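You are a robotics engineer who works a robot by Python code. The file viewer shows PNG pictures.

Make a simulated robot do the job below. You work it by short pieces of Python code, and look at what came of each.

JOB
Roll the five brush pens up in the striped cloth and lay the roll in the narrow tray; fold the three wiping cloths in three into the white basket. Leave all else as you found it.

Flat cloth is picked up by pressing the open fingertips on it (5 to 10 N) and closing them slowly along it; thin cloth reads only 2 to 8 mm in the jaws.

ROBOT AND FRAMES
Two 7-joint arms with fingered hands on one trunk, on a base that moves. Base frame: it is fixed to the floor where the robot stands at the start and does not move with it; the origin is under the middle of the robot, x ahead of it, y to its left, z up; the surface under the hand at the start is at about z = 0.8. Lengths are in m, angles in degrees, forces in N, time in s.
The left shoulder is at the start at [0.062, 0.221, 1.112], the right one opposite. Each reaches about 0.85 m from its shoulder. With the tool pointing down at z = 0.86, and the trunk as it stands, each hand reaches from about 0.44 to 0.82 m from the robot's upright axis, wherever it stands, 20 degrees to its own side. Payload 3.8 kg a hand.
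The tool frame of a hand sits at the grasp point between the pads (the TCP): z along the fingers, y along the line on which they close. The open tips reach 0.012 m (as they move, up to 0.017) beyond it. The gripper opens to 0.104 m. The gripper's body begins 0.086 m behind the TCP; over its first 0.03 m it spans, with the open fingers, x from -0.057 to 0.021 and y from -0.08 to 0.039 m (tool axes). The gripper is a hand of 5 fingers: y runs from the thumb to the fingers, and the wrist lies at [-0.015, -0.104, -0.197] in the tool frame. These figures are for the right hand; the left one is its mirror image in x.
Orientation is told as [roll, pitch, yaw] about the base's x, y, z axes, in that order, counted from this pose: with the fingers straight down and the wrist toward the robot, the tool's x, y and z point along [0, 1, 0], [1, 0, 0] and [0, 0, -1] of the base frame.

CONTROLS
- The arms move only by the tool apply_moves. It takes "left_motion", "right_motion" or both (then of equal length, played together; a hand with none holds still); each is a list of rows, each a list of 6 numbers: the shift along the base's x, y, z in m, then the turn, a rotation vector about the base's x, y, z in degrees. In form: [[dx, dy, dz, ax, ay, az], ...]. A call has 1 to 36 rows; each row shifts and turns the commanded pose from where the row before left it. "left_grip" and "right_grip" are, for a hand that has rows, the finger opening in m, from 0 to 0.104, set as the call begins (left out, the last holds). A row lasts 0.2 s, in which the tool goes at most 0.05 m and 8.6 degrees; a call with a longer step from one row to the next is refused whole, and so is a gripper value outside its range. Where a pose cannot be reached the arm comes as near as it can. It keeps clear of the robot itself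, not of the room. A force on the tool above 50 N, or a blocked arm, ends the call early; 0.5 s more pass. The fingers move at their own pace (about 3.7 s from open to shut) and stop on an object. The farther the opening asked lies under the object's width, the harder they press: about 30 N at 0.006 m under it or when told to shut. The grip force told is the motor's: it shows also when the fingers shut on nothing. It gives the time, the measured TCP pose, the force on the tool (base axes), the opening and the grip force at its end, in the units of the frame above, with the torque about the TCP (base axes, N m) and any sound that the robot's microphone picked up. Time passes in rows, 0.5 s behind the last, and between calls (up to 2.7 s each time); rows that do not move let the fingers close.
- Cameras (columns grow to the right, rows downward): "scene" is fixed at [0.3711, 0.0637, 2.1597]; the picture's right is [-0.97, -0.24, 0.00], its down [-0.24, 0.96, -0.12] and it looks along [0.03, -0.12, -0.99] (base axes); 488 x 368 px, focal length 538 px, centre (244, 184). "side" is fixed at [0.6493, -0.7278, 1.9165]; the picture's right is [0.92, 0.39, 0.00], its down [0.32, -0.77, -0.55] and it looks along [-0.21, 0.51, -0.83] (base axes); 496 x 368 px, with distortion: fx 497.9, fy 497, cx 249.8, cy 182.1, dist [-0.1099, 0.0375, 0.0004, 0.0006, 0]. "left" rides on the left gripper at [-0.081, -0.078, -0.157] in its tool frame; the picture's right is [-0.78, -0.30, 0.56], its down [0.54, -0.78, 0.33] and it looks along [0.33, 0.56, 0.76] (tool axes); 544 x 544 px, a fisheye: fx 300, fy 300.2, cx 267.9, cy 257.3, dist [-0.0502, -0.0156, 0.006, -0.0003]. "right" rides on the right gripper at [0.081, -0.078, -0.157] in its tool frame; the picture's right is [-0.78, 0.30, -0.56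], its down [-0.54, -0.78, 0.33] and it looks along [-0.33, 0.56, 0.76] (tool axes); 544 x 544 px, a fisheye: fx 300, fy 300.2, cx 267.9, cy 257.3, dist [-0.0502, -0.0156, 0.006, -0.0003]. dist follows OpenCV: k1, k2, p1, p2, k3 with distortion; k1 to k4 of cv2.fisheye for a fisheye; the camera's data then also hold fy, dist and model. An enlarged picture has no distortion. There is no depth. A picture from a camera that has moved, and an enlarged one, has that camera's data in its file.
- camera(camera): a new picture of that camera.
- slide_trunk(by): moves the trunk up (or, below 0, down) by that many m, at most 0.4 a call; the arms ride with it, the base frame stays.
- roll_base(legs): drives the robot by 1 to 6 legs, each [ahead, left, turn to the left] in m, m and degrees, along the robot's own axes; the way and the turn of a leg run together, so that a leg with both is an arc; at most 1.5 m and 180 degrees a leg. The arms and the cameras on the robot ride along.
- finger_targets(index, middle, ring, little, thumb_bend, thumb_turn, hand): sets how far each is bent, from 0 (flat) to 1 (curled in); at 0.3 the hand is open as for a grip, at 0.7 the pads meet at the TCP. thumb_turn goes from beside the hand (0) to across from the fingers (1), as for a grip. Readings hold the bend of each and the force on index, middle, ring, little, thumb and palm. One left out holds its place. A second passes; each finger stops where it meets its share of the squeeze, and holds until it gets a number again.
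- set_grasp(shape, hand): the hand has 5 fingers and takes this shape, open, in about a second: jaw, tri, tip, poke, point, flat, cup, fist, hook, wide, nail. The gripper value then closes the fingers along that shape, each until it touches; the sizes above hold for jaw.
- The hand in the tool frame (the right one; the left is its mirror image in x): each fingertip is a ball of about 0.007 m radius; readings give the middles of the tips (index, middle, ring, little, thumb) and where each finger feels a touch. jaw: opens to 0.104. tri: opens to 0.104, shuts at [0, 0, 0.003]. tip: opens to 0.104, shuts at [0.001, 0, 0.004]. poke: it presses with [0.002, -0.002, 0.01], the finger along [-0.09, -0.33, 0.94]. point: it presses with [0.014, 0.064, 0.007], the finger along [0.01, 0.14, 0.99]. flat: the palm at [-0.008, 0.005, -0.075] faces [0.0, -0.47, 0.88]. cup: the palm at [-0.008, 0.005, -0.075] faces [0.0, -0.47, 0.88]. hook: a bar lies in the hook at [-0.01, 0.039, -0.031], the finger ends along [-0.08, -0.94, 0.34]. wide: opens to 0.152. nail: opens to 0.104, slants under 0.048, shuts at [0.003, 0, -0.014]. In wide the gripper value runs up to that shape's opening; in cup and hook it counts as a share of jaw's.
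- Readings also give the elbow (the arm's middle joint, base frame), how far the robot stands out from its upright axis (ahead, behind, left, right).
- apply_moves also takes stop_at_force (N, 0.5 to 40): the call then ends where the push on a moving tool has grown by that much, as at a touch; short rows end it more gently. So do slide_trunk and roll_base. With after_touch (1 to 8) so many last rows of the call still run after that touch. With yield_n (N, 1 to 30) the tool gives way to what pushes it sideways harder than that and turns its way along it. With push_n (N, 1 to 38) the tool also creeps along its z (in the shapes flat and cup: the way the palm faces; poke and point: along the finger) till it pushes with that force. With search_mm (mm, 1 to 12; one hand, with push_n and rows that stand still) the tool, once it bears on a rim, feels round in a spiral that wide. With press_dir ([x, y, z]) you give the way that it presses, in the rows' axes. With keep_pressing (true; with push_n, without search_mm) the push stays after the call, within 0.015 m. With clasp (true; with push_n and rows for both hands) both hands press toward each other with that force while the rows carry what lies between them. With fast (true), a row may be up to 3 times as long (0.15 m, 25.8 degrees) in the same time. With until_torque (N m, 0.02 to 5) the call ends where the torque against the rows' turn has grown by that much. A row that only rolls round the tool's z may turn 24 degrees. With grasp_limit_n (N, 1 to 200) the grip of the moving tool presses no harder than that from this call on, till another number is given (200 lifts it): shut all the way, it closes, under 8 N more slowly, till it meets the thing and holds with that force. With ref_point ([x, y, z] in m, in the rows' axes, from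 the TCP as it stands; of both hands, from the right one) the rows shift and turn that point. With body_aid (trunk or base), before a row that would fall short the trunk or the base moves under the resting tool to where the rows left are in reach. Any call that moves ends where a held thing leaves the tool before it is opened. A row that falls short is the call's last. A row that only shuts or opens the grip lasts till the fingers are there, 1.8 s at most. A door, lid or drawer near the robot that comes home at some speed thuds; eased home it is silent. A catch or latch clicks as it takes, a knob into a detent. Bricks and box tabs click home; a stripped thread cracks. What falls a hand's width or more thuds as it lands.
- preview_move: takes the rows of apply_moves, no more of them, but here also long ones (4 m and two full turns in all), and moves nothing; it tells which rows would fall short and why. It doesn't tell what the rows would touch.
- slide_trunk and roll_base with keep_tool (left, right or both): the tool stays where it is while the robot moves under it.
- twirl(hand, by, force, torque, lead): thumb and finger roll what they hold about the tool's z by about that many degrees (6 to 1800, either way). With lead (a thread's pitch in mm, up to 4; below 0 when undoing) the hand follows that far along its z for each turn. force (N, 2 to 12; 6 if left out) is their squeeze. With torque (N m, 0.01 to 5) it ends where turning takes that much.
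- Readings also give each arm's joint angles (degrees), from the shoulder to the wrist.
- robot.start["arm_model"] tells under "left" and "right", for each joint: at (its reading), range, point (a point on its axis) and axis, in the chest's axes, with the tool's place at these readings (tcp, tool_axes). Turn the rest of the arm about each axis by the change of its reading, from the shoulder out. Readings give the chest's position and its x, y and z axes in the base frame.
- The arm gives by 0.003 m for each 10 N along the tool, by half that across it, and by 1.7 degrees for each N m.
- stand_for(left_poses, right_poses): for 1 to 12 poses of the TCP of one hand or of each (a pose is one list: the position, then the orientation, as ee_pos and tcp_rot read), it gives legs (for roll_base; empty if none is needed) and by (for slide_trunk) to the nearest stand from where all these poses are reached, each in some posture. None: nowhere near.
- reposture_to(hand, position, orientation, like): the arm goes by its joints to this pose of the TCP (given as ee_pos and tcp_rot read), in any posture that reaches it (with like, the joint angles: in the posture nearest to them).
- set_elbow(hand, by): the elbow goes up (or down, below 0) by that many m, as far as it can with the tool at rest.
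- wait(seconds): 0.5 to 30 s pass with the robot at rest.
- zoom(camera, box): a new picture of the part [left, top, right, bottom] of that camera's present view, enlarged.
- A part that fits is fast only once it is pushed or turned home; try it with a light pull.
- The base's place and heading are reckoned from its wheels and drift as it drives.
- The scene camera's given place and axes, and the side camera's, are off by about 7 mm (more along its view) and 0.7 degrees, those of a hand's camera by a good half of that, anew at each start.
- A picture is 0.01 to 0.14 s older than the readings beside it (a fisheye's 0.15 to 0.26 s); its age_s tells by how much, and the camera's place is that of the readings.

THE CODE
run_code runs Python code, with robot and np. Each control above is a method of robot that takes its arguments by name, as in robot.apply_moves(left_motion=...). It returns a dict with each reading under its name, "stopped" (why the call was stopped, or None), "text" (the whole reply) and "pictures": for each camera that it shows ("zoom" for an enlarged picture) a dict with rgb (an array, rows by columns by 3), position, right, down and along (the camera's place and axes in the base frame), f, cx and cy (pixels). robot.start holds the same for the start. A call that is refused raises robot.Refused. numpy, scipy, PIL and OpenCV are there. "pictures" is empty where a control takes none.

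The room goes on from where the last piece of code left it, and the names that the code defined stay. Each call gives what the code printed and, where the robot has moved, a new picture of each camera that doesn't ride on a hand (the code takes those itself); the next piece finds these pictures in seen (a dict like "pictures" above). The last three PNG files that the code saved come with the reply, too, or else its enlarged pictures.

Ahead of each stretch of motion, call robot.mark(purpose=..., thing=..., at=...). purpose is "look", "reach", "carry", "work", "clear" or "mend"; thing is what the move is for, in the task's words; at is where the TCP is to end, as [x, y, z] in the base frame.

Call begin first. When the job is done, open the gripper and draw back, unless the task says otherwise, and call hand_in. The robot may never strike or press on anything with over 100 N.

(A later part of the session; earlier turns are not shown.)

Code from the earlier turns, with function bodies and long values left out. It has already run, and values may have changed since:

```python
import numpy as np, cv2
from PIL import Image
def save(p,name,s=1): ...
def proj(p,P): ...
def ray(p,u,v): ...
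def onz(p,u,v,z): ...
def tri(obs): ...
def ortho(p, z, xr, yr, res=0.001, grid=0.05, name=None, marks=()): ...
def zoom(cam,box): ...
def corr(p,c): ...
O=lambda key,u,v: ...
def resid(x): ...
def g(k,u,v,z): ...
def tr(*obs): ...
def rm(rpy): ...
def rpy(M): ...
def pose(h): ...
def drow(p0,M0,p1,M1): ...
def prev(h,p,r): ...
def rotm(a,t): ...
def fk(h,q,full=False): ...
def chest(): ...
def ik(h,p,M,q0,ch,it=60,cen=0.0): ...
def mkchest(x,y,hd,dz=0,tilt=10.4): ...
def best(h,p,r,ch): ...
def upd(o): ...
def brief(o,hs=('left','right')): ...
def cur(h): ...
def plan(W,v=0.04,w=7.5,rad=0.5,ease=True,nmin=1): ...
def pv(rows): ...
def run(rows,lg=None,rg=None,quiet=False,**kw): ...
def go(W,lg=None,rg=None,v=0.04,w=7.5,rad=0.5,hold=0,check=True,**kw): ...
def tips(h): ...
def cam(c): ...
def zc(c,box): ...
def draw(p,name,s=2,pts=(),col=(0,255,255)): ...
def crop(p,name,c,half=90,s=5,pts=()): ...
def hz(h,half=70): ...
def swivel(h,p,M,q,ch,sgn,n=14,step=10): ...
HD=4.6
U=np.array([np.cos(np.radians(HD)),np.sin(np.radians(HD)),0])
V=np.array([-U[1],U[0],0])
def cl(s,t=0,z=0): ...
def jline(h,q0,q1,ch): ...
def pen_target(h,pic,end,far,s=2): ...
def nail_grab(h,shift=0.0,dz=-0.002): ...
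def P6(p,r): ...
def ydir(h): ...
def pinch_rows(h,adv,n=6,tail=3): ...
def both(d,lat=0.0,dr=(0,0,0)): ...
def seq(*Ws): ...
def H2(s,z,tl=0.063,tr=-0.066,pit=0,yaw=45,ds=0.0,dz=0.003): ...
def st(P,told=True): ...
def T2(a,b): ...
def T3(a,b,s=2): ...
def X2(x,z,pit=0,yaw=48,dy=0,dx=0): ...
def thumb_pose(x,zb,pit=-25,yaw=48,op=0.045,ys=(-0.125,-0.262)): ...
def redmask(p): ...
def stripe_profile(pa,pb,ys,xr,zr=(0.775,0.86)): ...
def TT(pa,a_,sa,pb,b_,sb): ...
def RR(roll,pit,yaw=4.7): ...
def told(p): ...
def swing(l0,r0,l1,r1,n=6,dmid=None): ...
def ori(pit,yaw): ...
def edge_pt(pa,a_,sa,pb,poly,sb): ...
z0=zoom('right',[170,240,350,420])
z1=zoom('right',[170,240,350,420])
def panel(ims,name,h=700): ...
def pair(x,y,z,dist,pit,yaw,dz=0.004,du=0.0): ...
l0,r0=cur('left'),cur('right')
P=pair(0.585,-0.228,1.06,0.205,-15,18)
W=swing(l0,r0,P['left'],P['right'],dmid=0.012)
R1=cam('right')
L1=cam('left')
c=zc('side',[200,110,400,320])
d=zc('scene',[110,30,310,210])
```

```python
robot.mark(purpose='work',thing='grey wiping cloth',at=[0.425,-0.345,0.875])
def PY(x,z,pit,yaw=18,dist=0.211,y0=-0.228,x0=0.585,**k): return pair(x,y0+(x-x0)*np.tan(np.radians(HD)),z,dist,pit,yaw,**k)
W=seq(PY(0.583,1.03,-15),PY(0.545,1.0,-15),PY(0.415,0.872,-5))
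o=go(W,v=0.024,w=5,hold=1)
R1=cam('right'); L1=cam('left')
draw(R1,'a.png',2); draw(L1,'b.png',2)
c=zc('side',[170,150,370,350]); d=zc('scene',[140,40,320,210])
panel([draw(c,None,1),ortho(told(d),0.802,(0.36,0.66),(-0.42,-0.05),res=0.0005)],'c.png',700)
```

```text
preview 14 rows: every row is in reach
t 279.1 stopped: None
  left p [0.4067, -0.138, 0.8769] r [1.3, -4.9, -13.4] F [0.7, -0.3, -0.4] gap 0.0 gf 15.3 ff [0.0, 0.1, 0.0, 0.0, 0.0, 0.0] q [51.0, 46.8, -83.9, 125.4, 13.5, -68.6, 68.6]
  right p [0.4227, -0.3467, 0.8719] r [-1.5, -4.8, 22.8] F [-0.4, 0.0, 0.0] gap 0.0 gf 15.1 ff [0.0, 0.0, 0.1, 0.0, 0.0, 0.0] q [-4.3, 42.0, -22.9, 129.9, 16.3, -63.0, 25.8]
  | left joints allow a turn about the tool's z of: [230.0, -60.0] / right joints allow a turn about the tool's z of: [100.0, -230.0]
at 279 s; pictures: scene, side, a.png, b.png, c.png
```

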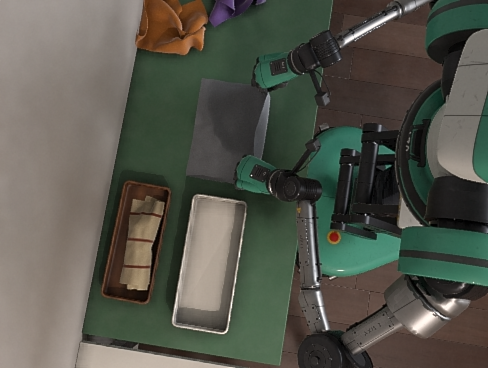

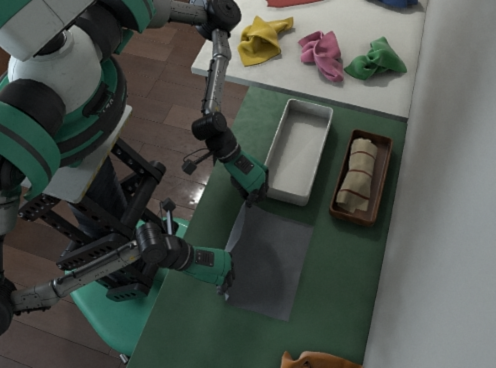

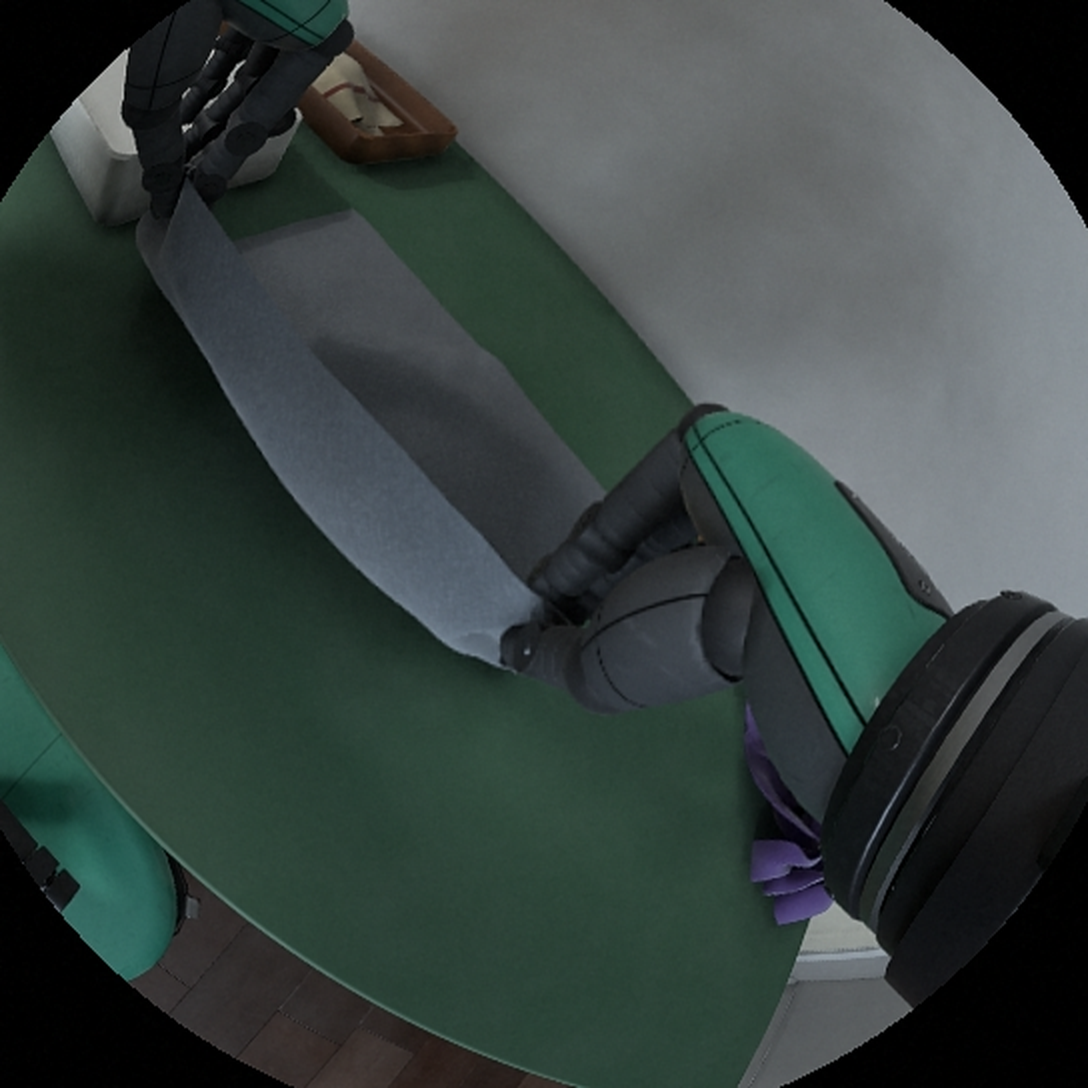

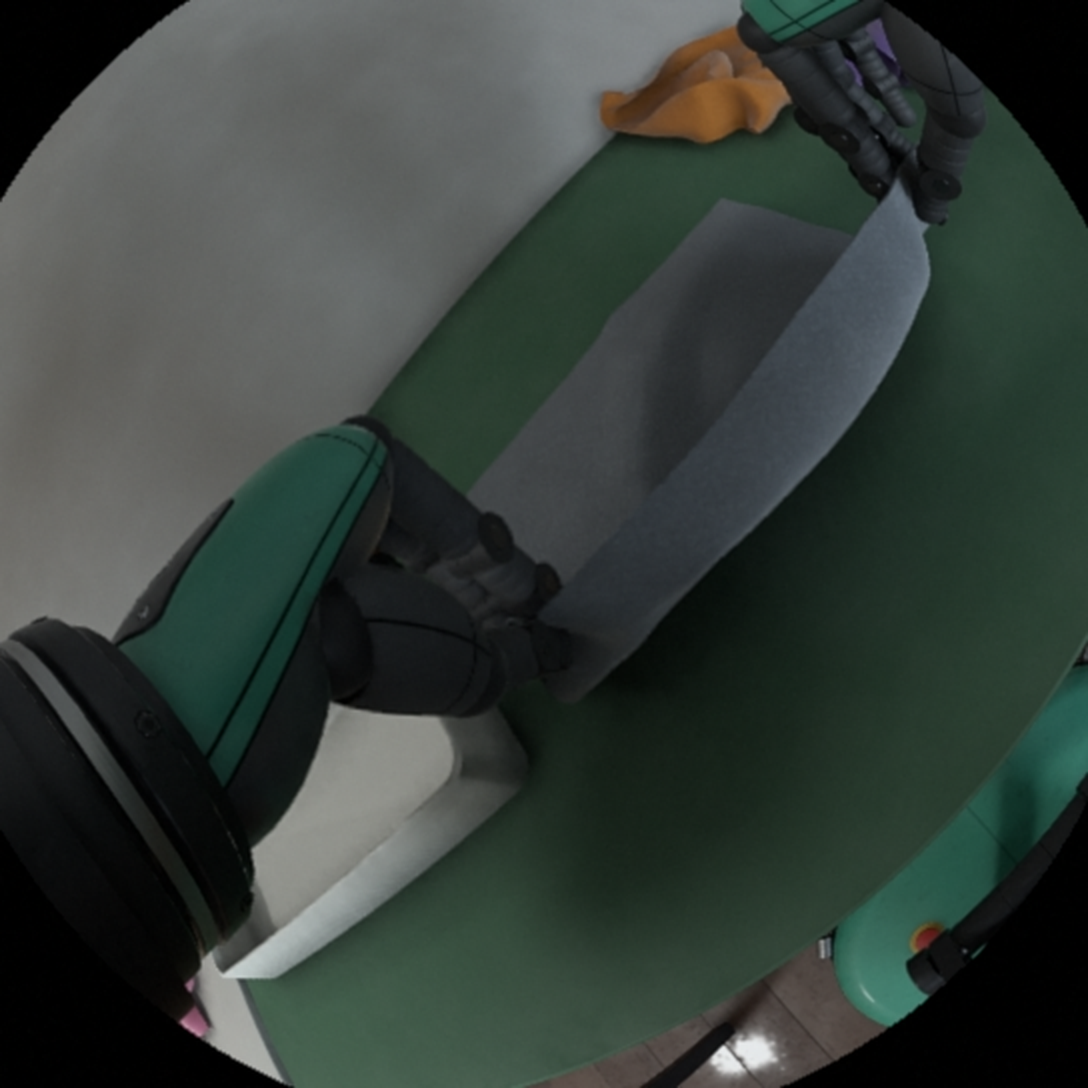

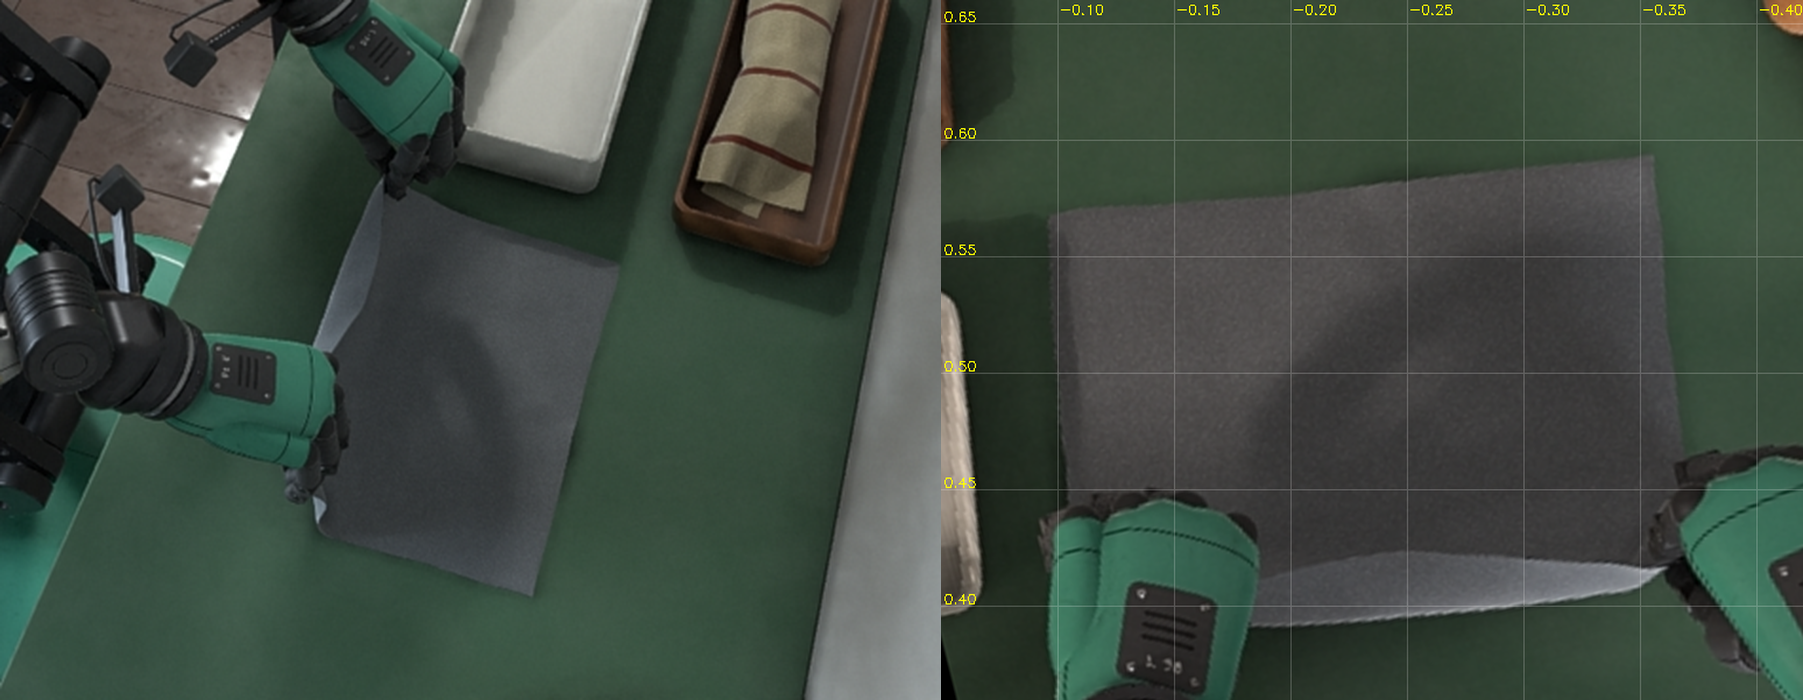

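```python
robot.mark(purpose='work',thing='grey wiping cloth',at=[0.478,-0.342,0.822])
W=seq(PY(0.45,0.858,10,dist=0.213),PY(0.469,0.822,22,dist=0.213,du=-0.0015))
o=go(W,v=0.014,w=5)
R1=cam('right'); L1=cam('left')
draw(R1,'a.png',2); draw(L1,'b.png',2)
c=zc('side',[170,150,370,350]); d=zc('scene',[140,40,320,210])
panel([draw(c,None,1),ortho(told(d),0.808,(0.36,0.66),(-0.42,-0.05),res=0.0005)],'c.png',700)
```

```text
preview 8 rows: every row is in reach
t 281.2 stopped: None
  left p [0.4596, -0.1309, 0.8261] r [-6.9, 20.9, -14.7] F [0.5, -0.1, -0.5] gap 0.0 gf 14.6 ff [0.1, 0.1, 0.0, 0.0, 0.0, 0.1] q [58.3, 34.0, -80.1, 92.5, 54.9, -65.3, 43.9]
  right p [0.4789, -0.3427, 0.8223] r [6.9, 21.0, 23.9] F [-0.2, 0.0, 0.2] gap 0.0 gf 14.7 ff [0.1, 0.0, 0.0, 0.0, 0.1, 0.0] q [23.3, 29.2, -30.1, 95.8, 37.9, -82.2, 13.7]
  | left joints allow a turn about the tool's z of: [100.0, -120.0] / right joints allow a turn about the tool's z of: [100.0, -100.0]
at 281 s; pictures: scene, side, a.png, b.png, c.png
```

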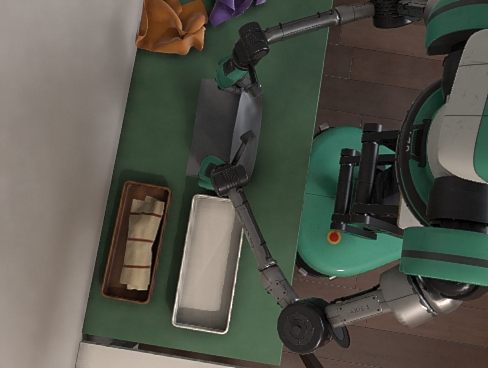

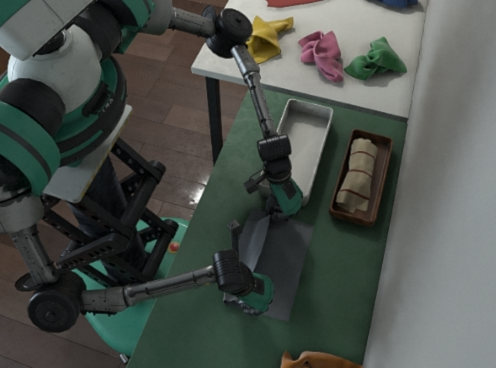

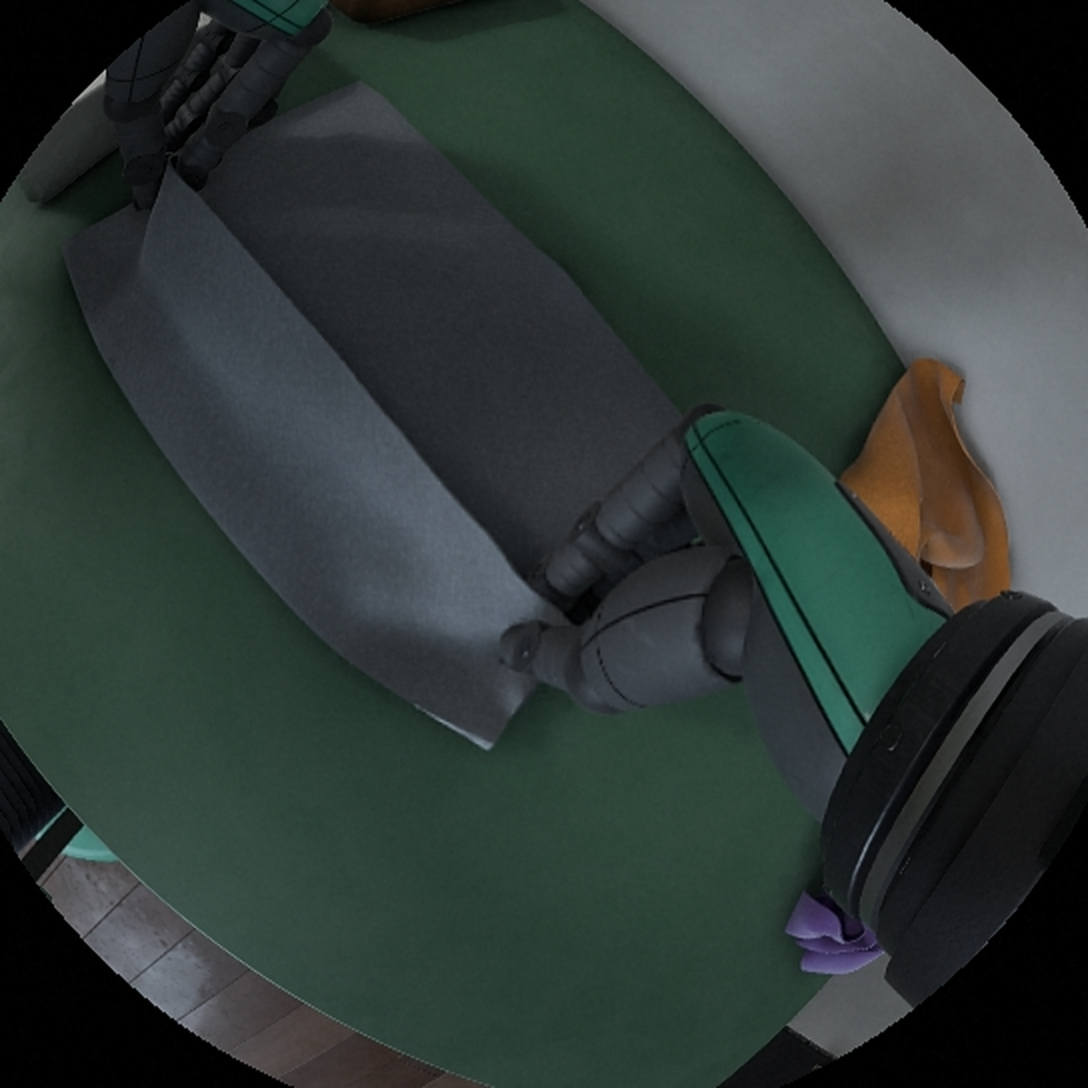

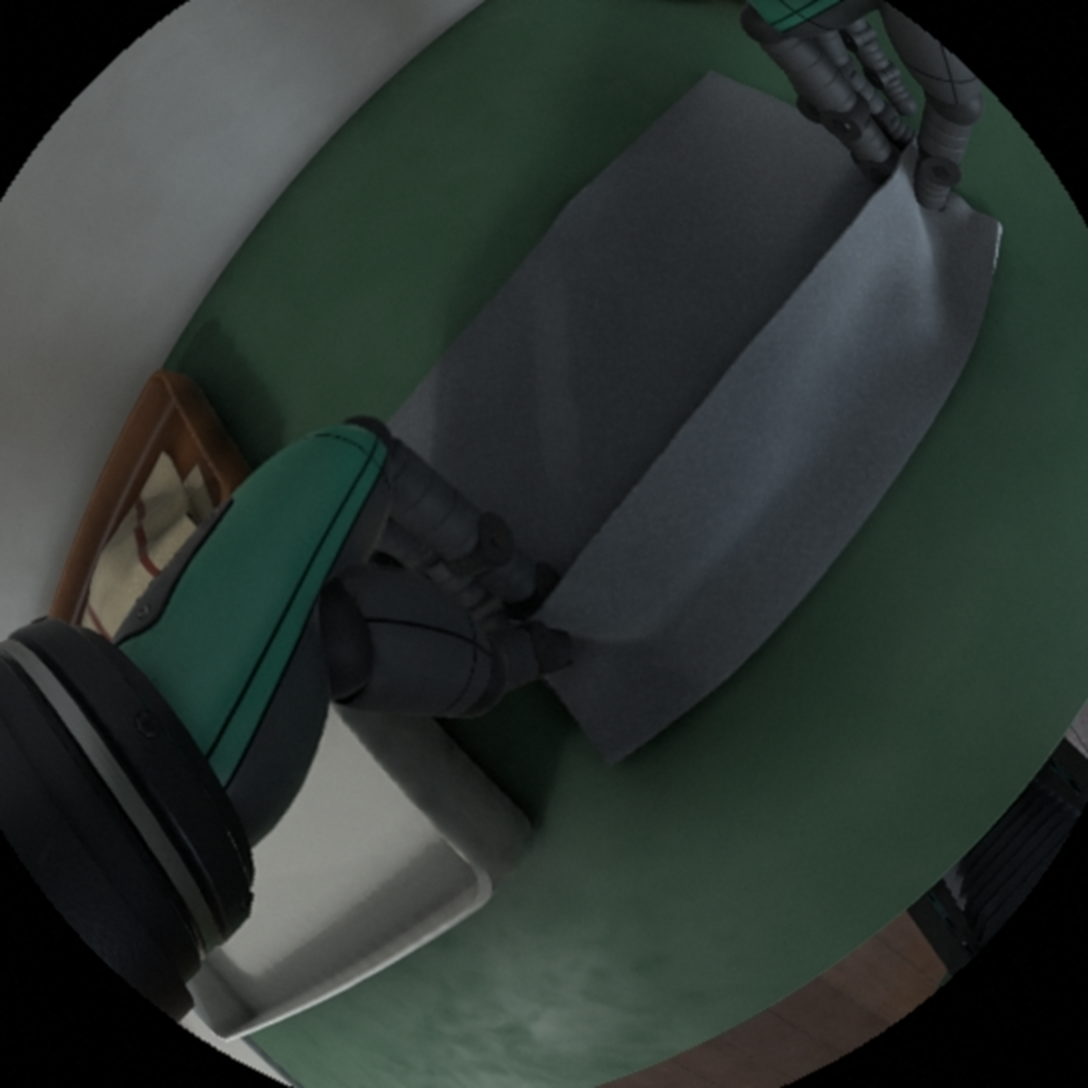

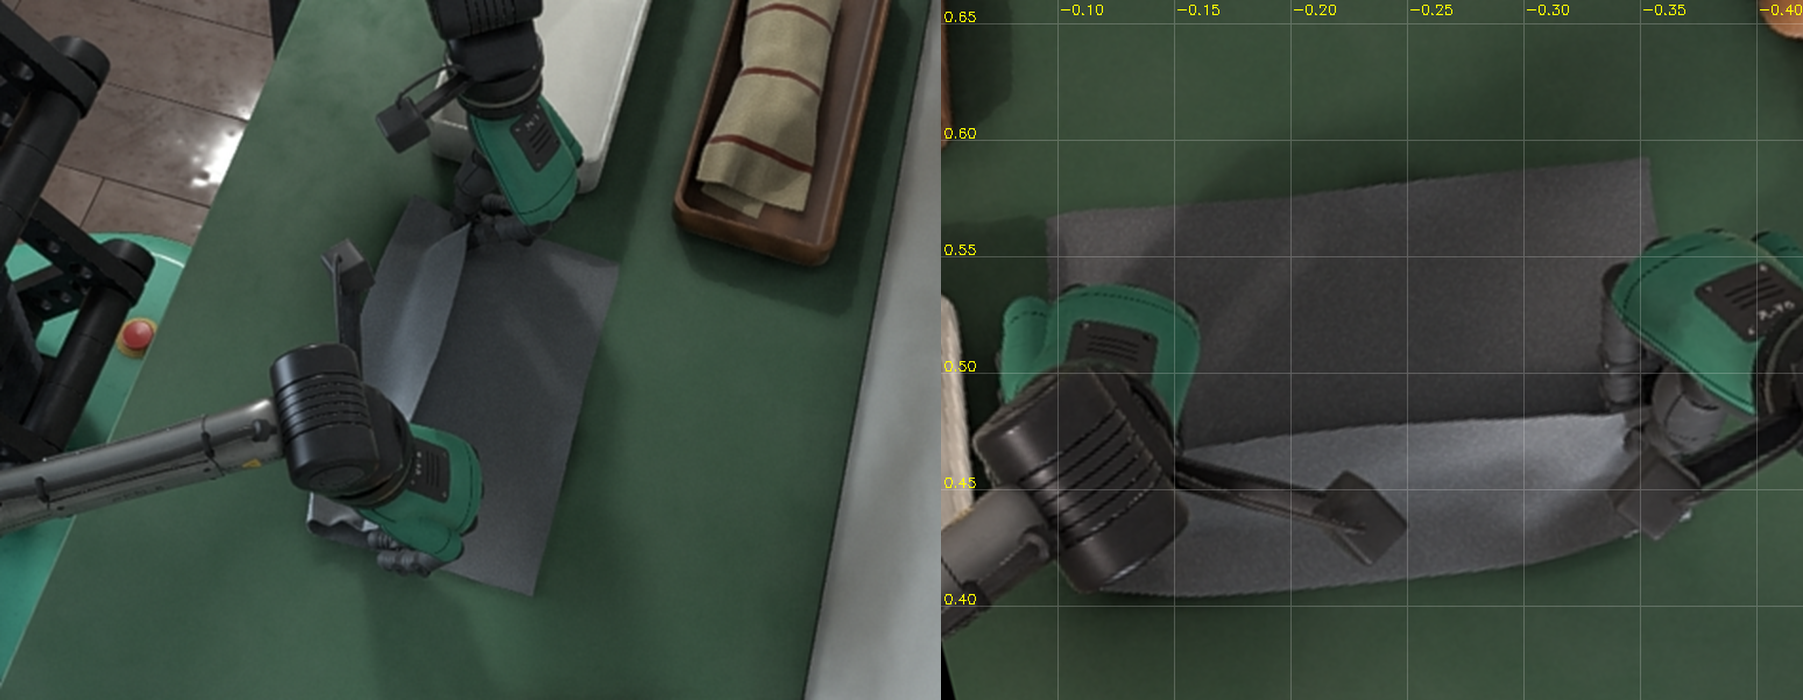

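```python
robot.mark(purpose='clear',thing='grey wiping cloth',at=[0.45,-0.335,0.87])
def sym(dU,dV,dZ,n=1): return {'left':[list(U*dU+V*dV+[0,0,dZ])+[0,0,0]]*n,'right':[list(U*dU-V*dV+[0,0,dZ])+[0,0,0]]*n}
def cat(*rs): return {h:sum([r[h] for r in rs],[]) for h in rs[0]}
o=run(cat(sym(0.002,0,0.001,2),sym(0.004,0.001,0.004),sym(0.005,0.003,0.010),sym(0.004,0.003,0.016),sym(0.0,0.001,0.012)),lg=0.03,rg=0.03)
robot.mark(purpose='reach',thing='grey wiping cloth',at=[0.43,-0.33,0.85])
W=seq(PY(0.42,0.858,-8,yaw=15,dist=0.18,y0=-0.226))
o=go(W,v=0.02,w=7)
R1=cam('right'); L1=cam('left')
draw(R1,'a.png',2); draw(L1,'b.png',2)
c=zc('side',[170,150,370,350]); d=zc('scene',[140,40,320,210])
panel([draw(c,None,1),ortho(told(d),0.806,(0.36,0.66),(-0.42,-0.05),res=0.0005)],'c.png',700)
```

```text
t 283.0 stopped: None
  left p [0.4756, -0.1212, 0.8699] r [-6.8, 20.8, -14.7] F [0.4, -0.1, -0.9] gap 0.0304 gf 0.1 ff [0.0, 0.1, 0.0, 0.0, 0.1, 0.1] q [61.7, 35.2, -77.1, 93.8, 58.9, -69.7, 41.7]
  right p [0.4972, -0.3499, 0.8662] r [6.9, 21.0, 23.9] F [-0.4, 0.1, 0.6] gap 0.0281 gf 0.1 ff [0.0, 0.0, 0.0, 0.0, 0.0, 0.0] q [28.0, 29.5, -28.3, 96.5, 40.7, -87.7, 13.3]
  | left joints allow a turn about the tool's z of: [100.0, -120.0] / right joints allow a turn about the tool's z of: [140.0, -100.0]
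preview 6 rows: every row is in reach
t 284.7 stopped: None
  left p [0.413, -0.1494, 0.8626] r [1.7, -7.5, -10.4] F [0.3, 0.1, -0.8] gap 0.0304 gf 0.1 ff [0.0, 0.1, 0.0, 0.0, 0.0, 0.0] q [49.7, 43.0, -86.1, 122.3, 6.5, -70.4, 74.0]
  right p [0.4272, -0.3286, 0.8579] r [-1.8, -7.8, 19.7] F [-0.1, 0.1, 0.2] gap 0.0281 gf 0.0 ff [0.0, 0.0, 0.0, 0.0, 0.0, 0.0] q [-4.1, 38.8, -27.6, 127.7, 6.4, -60.7, 31.7]
  | left joints allow a turn about the tool's z of: [240.0, -60.0] / right joints allow a turn about the tool's z of: [80.0, -230.0]
at 285 s; pictures: scene, side, a.png, b.png, c.png
```

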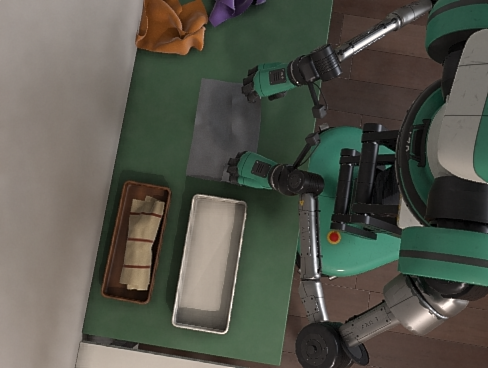

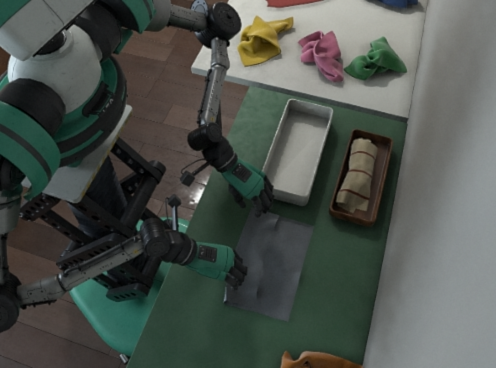

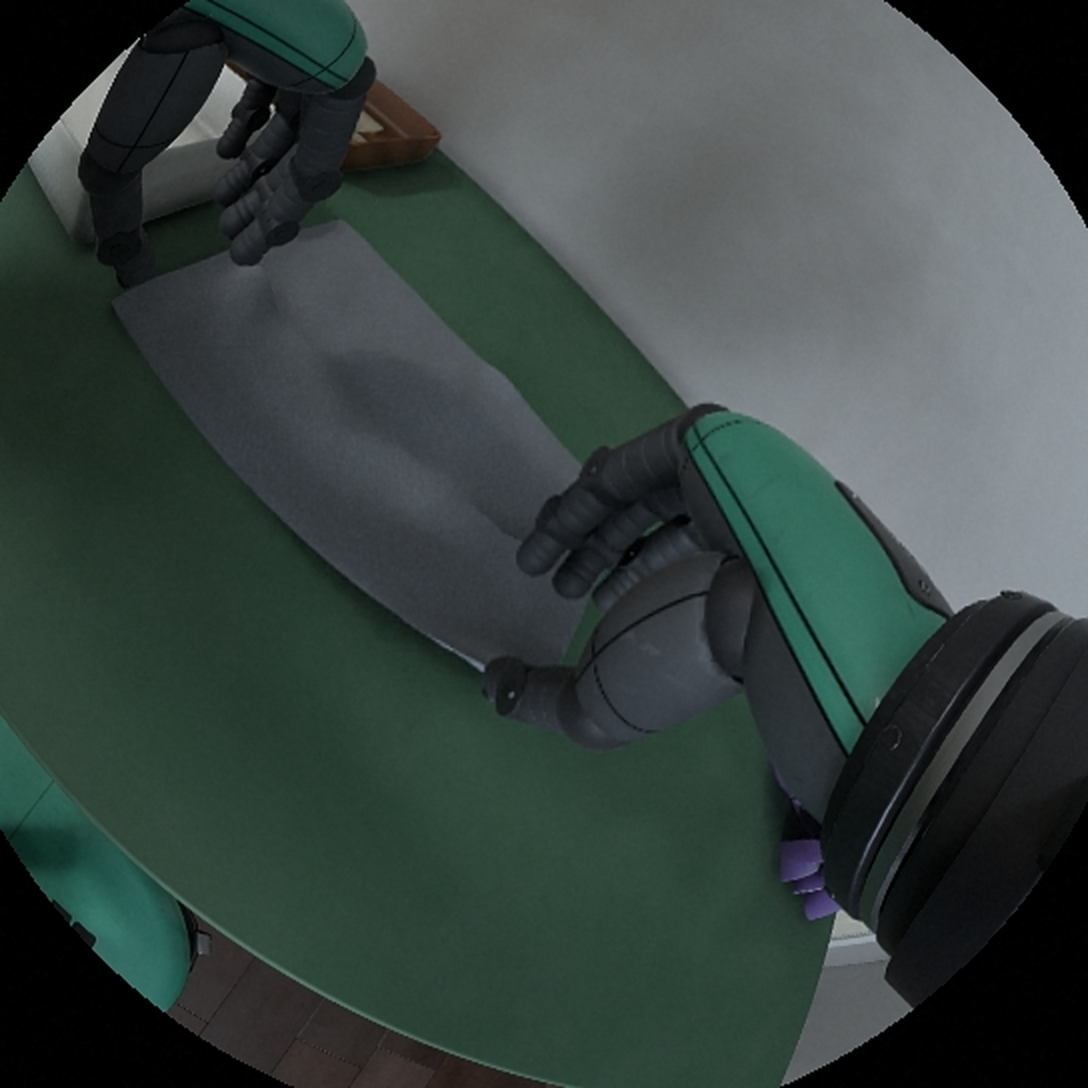

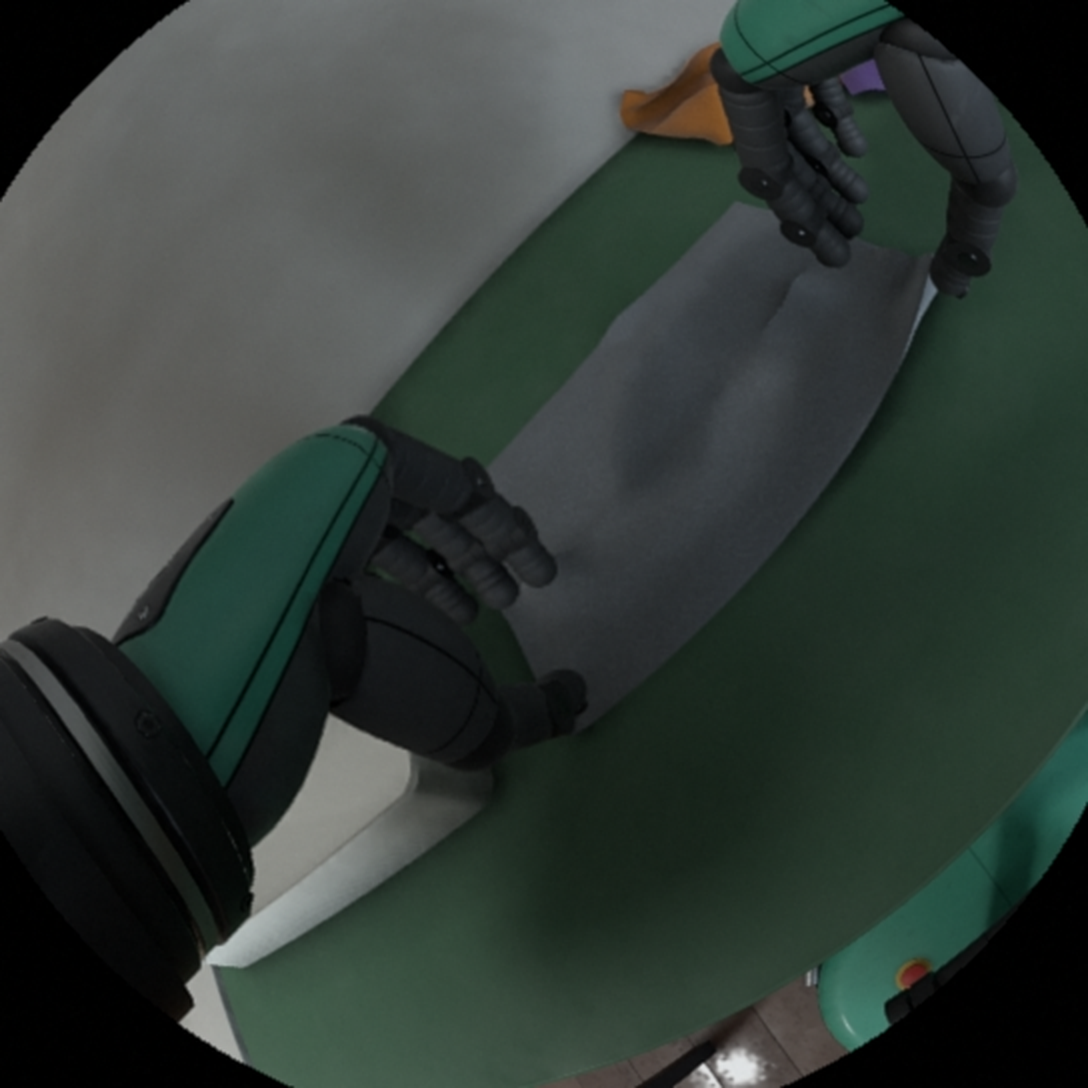

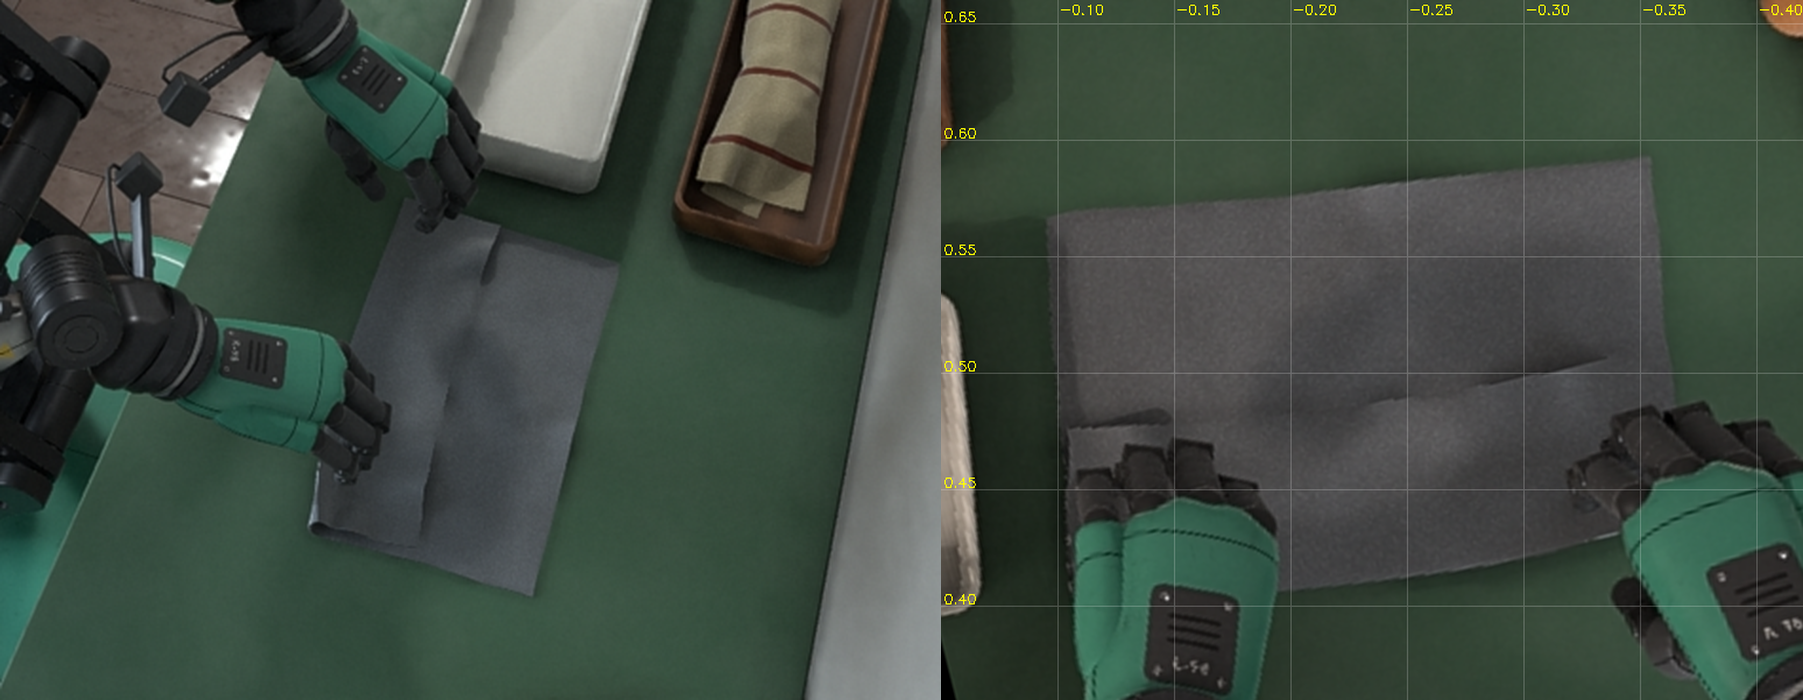

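```python
for h,p,uv in(('left',L1,[(650,672),(700,622),(750,570)]),('right',R1,[(350,580),(400,618),(450,648)])):
    print(h,[np.round(onz(p,u/2,v/2,0.806),4) for u,v in uv])
robot.mark(purpose='reach',thing='grey wiping cloth',at=[0.437,-0.328,0.811])
l,r=cur('left'),cur('right')
def at(c_,x,y,z): return np.r_[x,y,z,c_[3:]]
o=go({'left':[at(l,0.411,-0.149,0.822)],'right':[at(r,0.437,-0.328,0.818)]},v=0.012)
R1=cam('right'); L1=cam('left')
panel([draw(hz('left',90),None,1),draw(hz('right',90),None,1)],'a.png',700)
print(tips('left'),tips('right'))
```

```text
left [array([ 0.4044, -0.1554,  0.806 ]), array([ 0.4075, -0.1823,  0.806 ]), array([ 0.4102, -0.2093,  0.806 ])]
right [array([ 0.4179, -0.2795,  0.806 ]), array([ 0.4235, -0.3027,  0.806 ]), array([ 0.4312, -0.3249,  0.806 ])]
preview 5 rows: every row is in reach
t 286.0 stopped: None
  left p [0.4102, -0.149, 0.8211] r [1.7, -7.4, -10.4] F [0.7, 0.0, -0.4] gap 0.0304 gf 0.0 ff [0.0, 0.1, 0.0, 0.0, 0.1, 0.0] q [47.0, 41.6, -88.7, 116.9, 1.6, -66.1, 76.7]
  right p [0.4364, -0.328, 0.8176] r [-1.9, -7.6, 19.7] F [0.1, 0.3, 0.2] gap 0.0281 gf 0.0 ff [0.0, 0.0, 0.1, 0.1, 0.1, 0.0] q [-3.8, 36.4, -29.4, 120.2, 4.2, -54.6, 31.2]
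  | left joints allow a turn about the tool's z of: [60.0, -100.0] / right joints allow a turn about the tool's z of: [70.0, -230.0]
[[ 0.4314 -0.1588  0.8196]
 [ 0.4339 -0.1424  0.8207]
 [ 0.4372 -0.1268  0.8241]
 [ 0.4403 -0.1109  0.8381]
 [ 0.3879 -0.1443  0.8149]] [[ 0.4559 -0.3151  0.8174]
 [ 0.4608 -0.3306  0.8169]
 [ 0.4672 -0.3458  0.8221]
 [ 0.4704 -0.3595  0.8353]
 [ 0.4152 -0.3356  0.8114]]
at 286 s; pictures: scene, side, a.png
```

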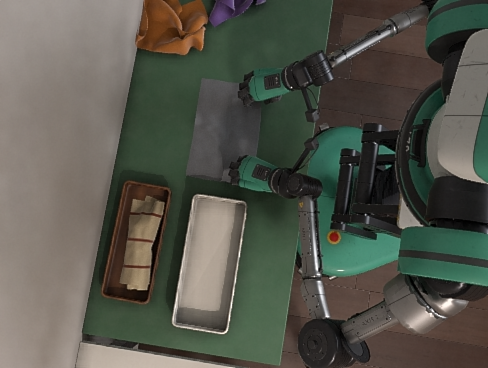

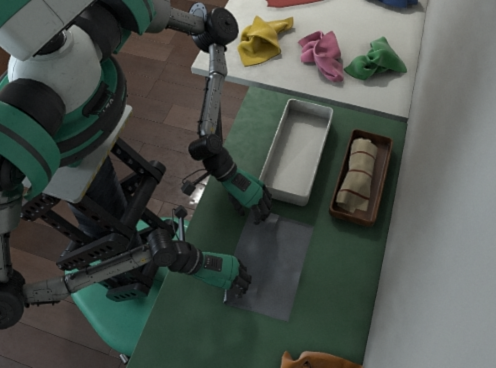

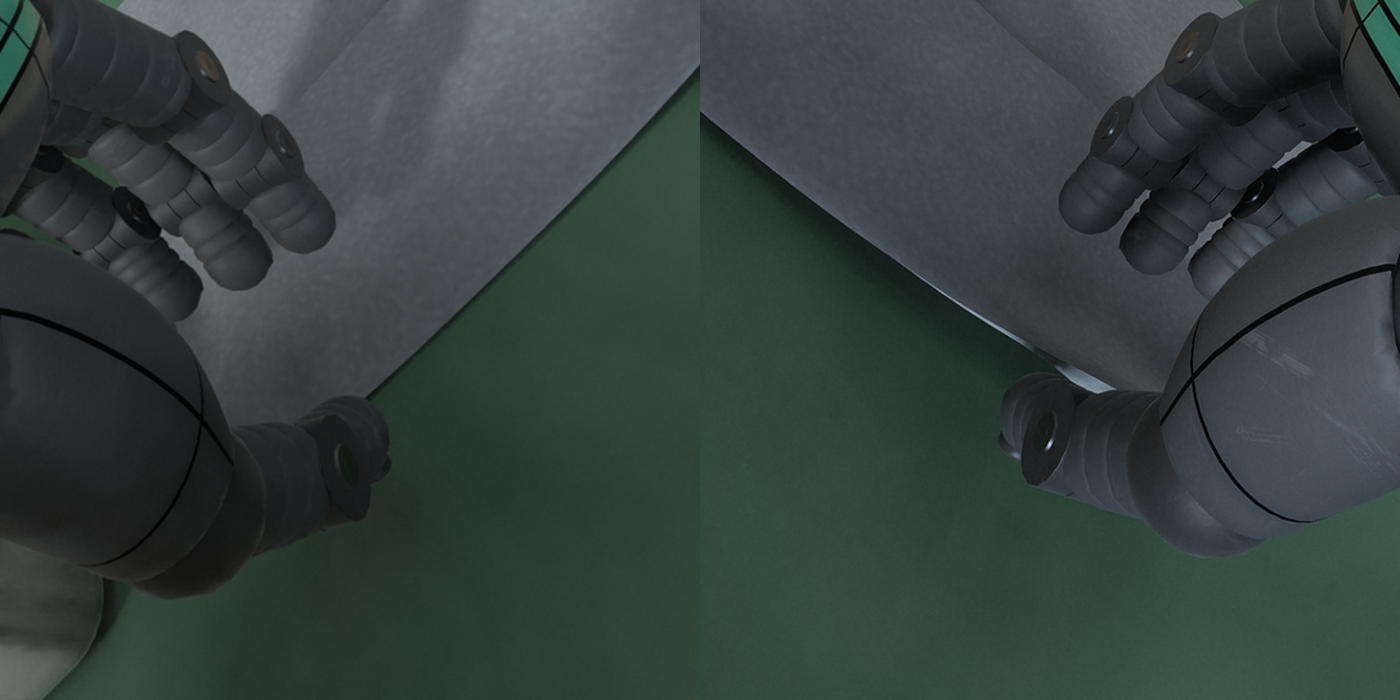

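```python
o=run({'left':[list(U*0.0015)+[0,0,0]]*0+[[0.0015,0,-0.004,0,0,0],[0.0015,0,-0.002,0,0,0]],'right':[[0.0015,0,-0.004,0,0,0],[0.0015,0,-0.003,0,0,0]]})
o=run({'left':[[0]*6]*3,'right':[[0]*6]*3},push_n=6)
a1,a2=hz('left',90),hz('right',90)
o=run({'left':pinch_rows('left',0.008,5,3),'right':pinch_rows('right',0.008,5,3)},lg=0.0,rg=0.0,push_n=6,grasp_limit_n=15)
b1,b2=hz('left',90),hz('right',90)
panel([draw(a1,None,1),draw(a2,None,1)],'a.png',700); panel([draw(b1,None,1),draw(b2,None,1)],'b.png',700)
c=zc('side',[190,230,290,330]); draw(c,'c.png',2)
```

```text
t 286.7 stopped: None
  left p [0.4136, -0.149, 0.8166] r [1.7, -7.4, -10.4] F [0.0, -0.3, 1.7] gap 0.0304 gf 0.1 ff [0.0, 0.0, 0.0, 0.1, 2.3, 0.0] q [46.8, 41.1, -88.7, 115.6, 1.5, -65.3, 76.7]
  right p [0.4399, -0.3285, 0.8109] r [-1.8, -7.7, 19.7] F [-0.4, 0.2, 0.7] gap 0.0281 gf 0.1 ff [0.1, 0.1, 0.1, 0.0, 0.3, 0.1] q [-3.3, 36.0, -29.7, 118.5, 4.2, -53.5, 31.0]
  | left joints allow a turn about the tool's z of: [60.0, -80.0] / right joints allow a turn about the tool's z of: [70.0, -230.0]
t 287.5 stopped: None
  left p [0.4133, -0.1491, 0.8164] r [1.6, -7.4, -10.4] F [-1.6, 0.7, 7.3] gap 0.0308 gf 0.0 ff [0.0, 0.1, 0.0, 0.0, 8.1, 0.0] q [46.7, 41.0, -88.6, 115.5, 1.5, -65.2, 76.6]
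  right p [0.4394, -0.3282, 0.8105] r [-1.8, -7.6, 19.7] F [-1.1, -0.2, 5.7] gap 0.0285 gf 0.0 ff [0.0, 0.0, 0.0, 0.0, 5.4, 0.0] q [-3.3, 35.9, -29.7, 118.4, 4.2, -53.5, 30.9]
  | left joints allow a turn about the tool's z of: [60.0, -80.0] / right joints allow a turn about the tool's z of: [70.0, -230.0]
t 289.6 stopped: None
  left p [0.4211, -0.1514, 0.8145] r [1.7, -7.7, -10.5] F [-0.8, -0.3, 2.9] gap 0.0 gf 14.9 ff [0.0, 0.1, 0.0, 0.1, 0.0, 0.1] q [46.9, 40.0, -88.3, 113.8, 1.6, -64.5, 76.3]
  right p [0.4472, -0.3248, 0.8096] r [-1.8, -7.8, 19.7] F [-2.1, -0.4, 5.8] gap 0.0 gf 14.9 ff [0.0, 0.1, 0.1, 0.0, 2.7, 0.0] q [-1.7, 34.9, -30.2, 116.8, 4.5, -53.4, 30.4]
  | left joints allow a turn about the tool's z of: [60.0, -80.0] / right joints allow a turn about the tool's z of: [70.0, -230.0]
at 290 s; pictures: scene, side, a.png, b.png, c.png
```

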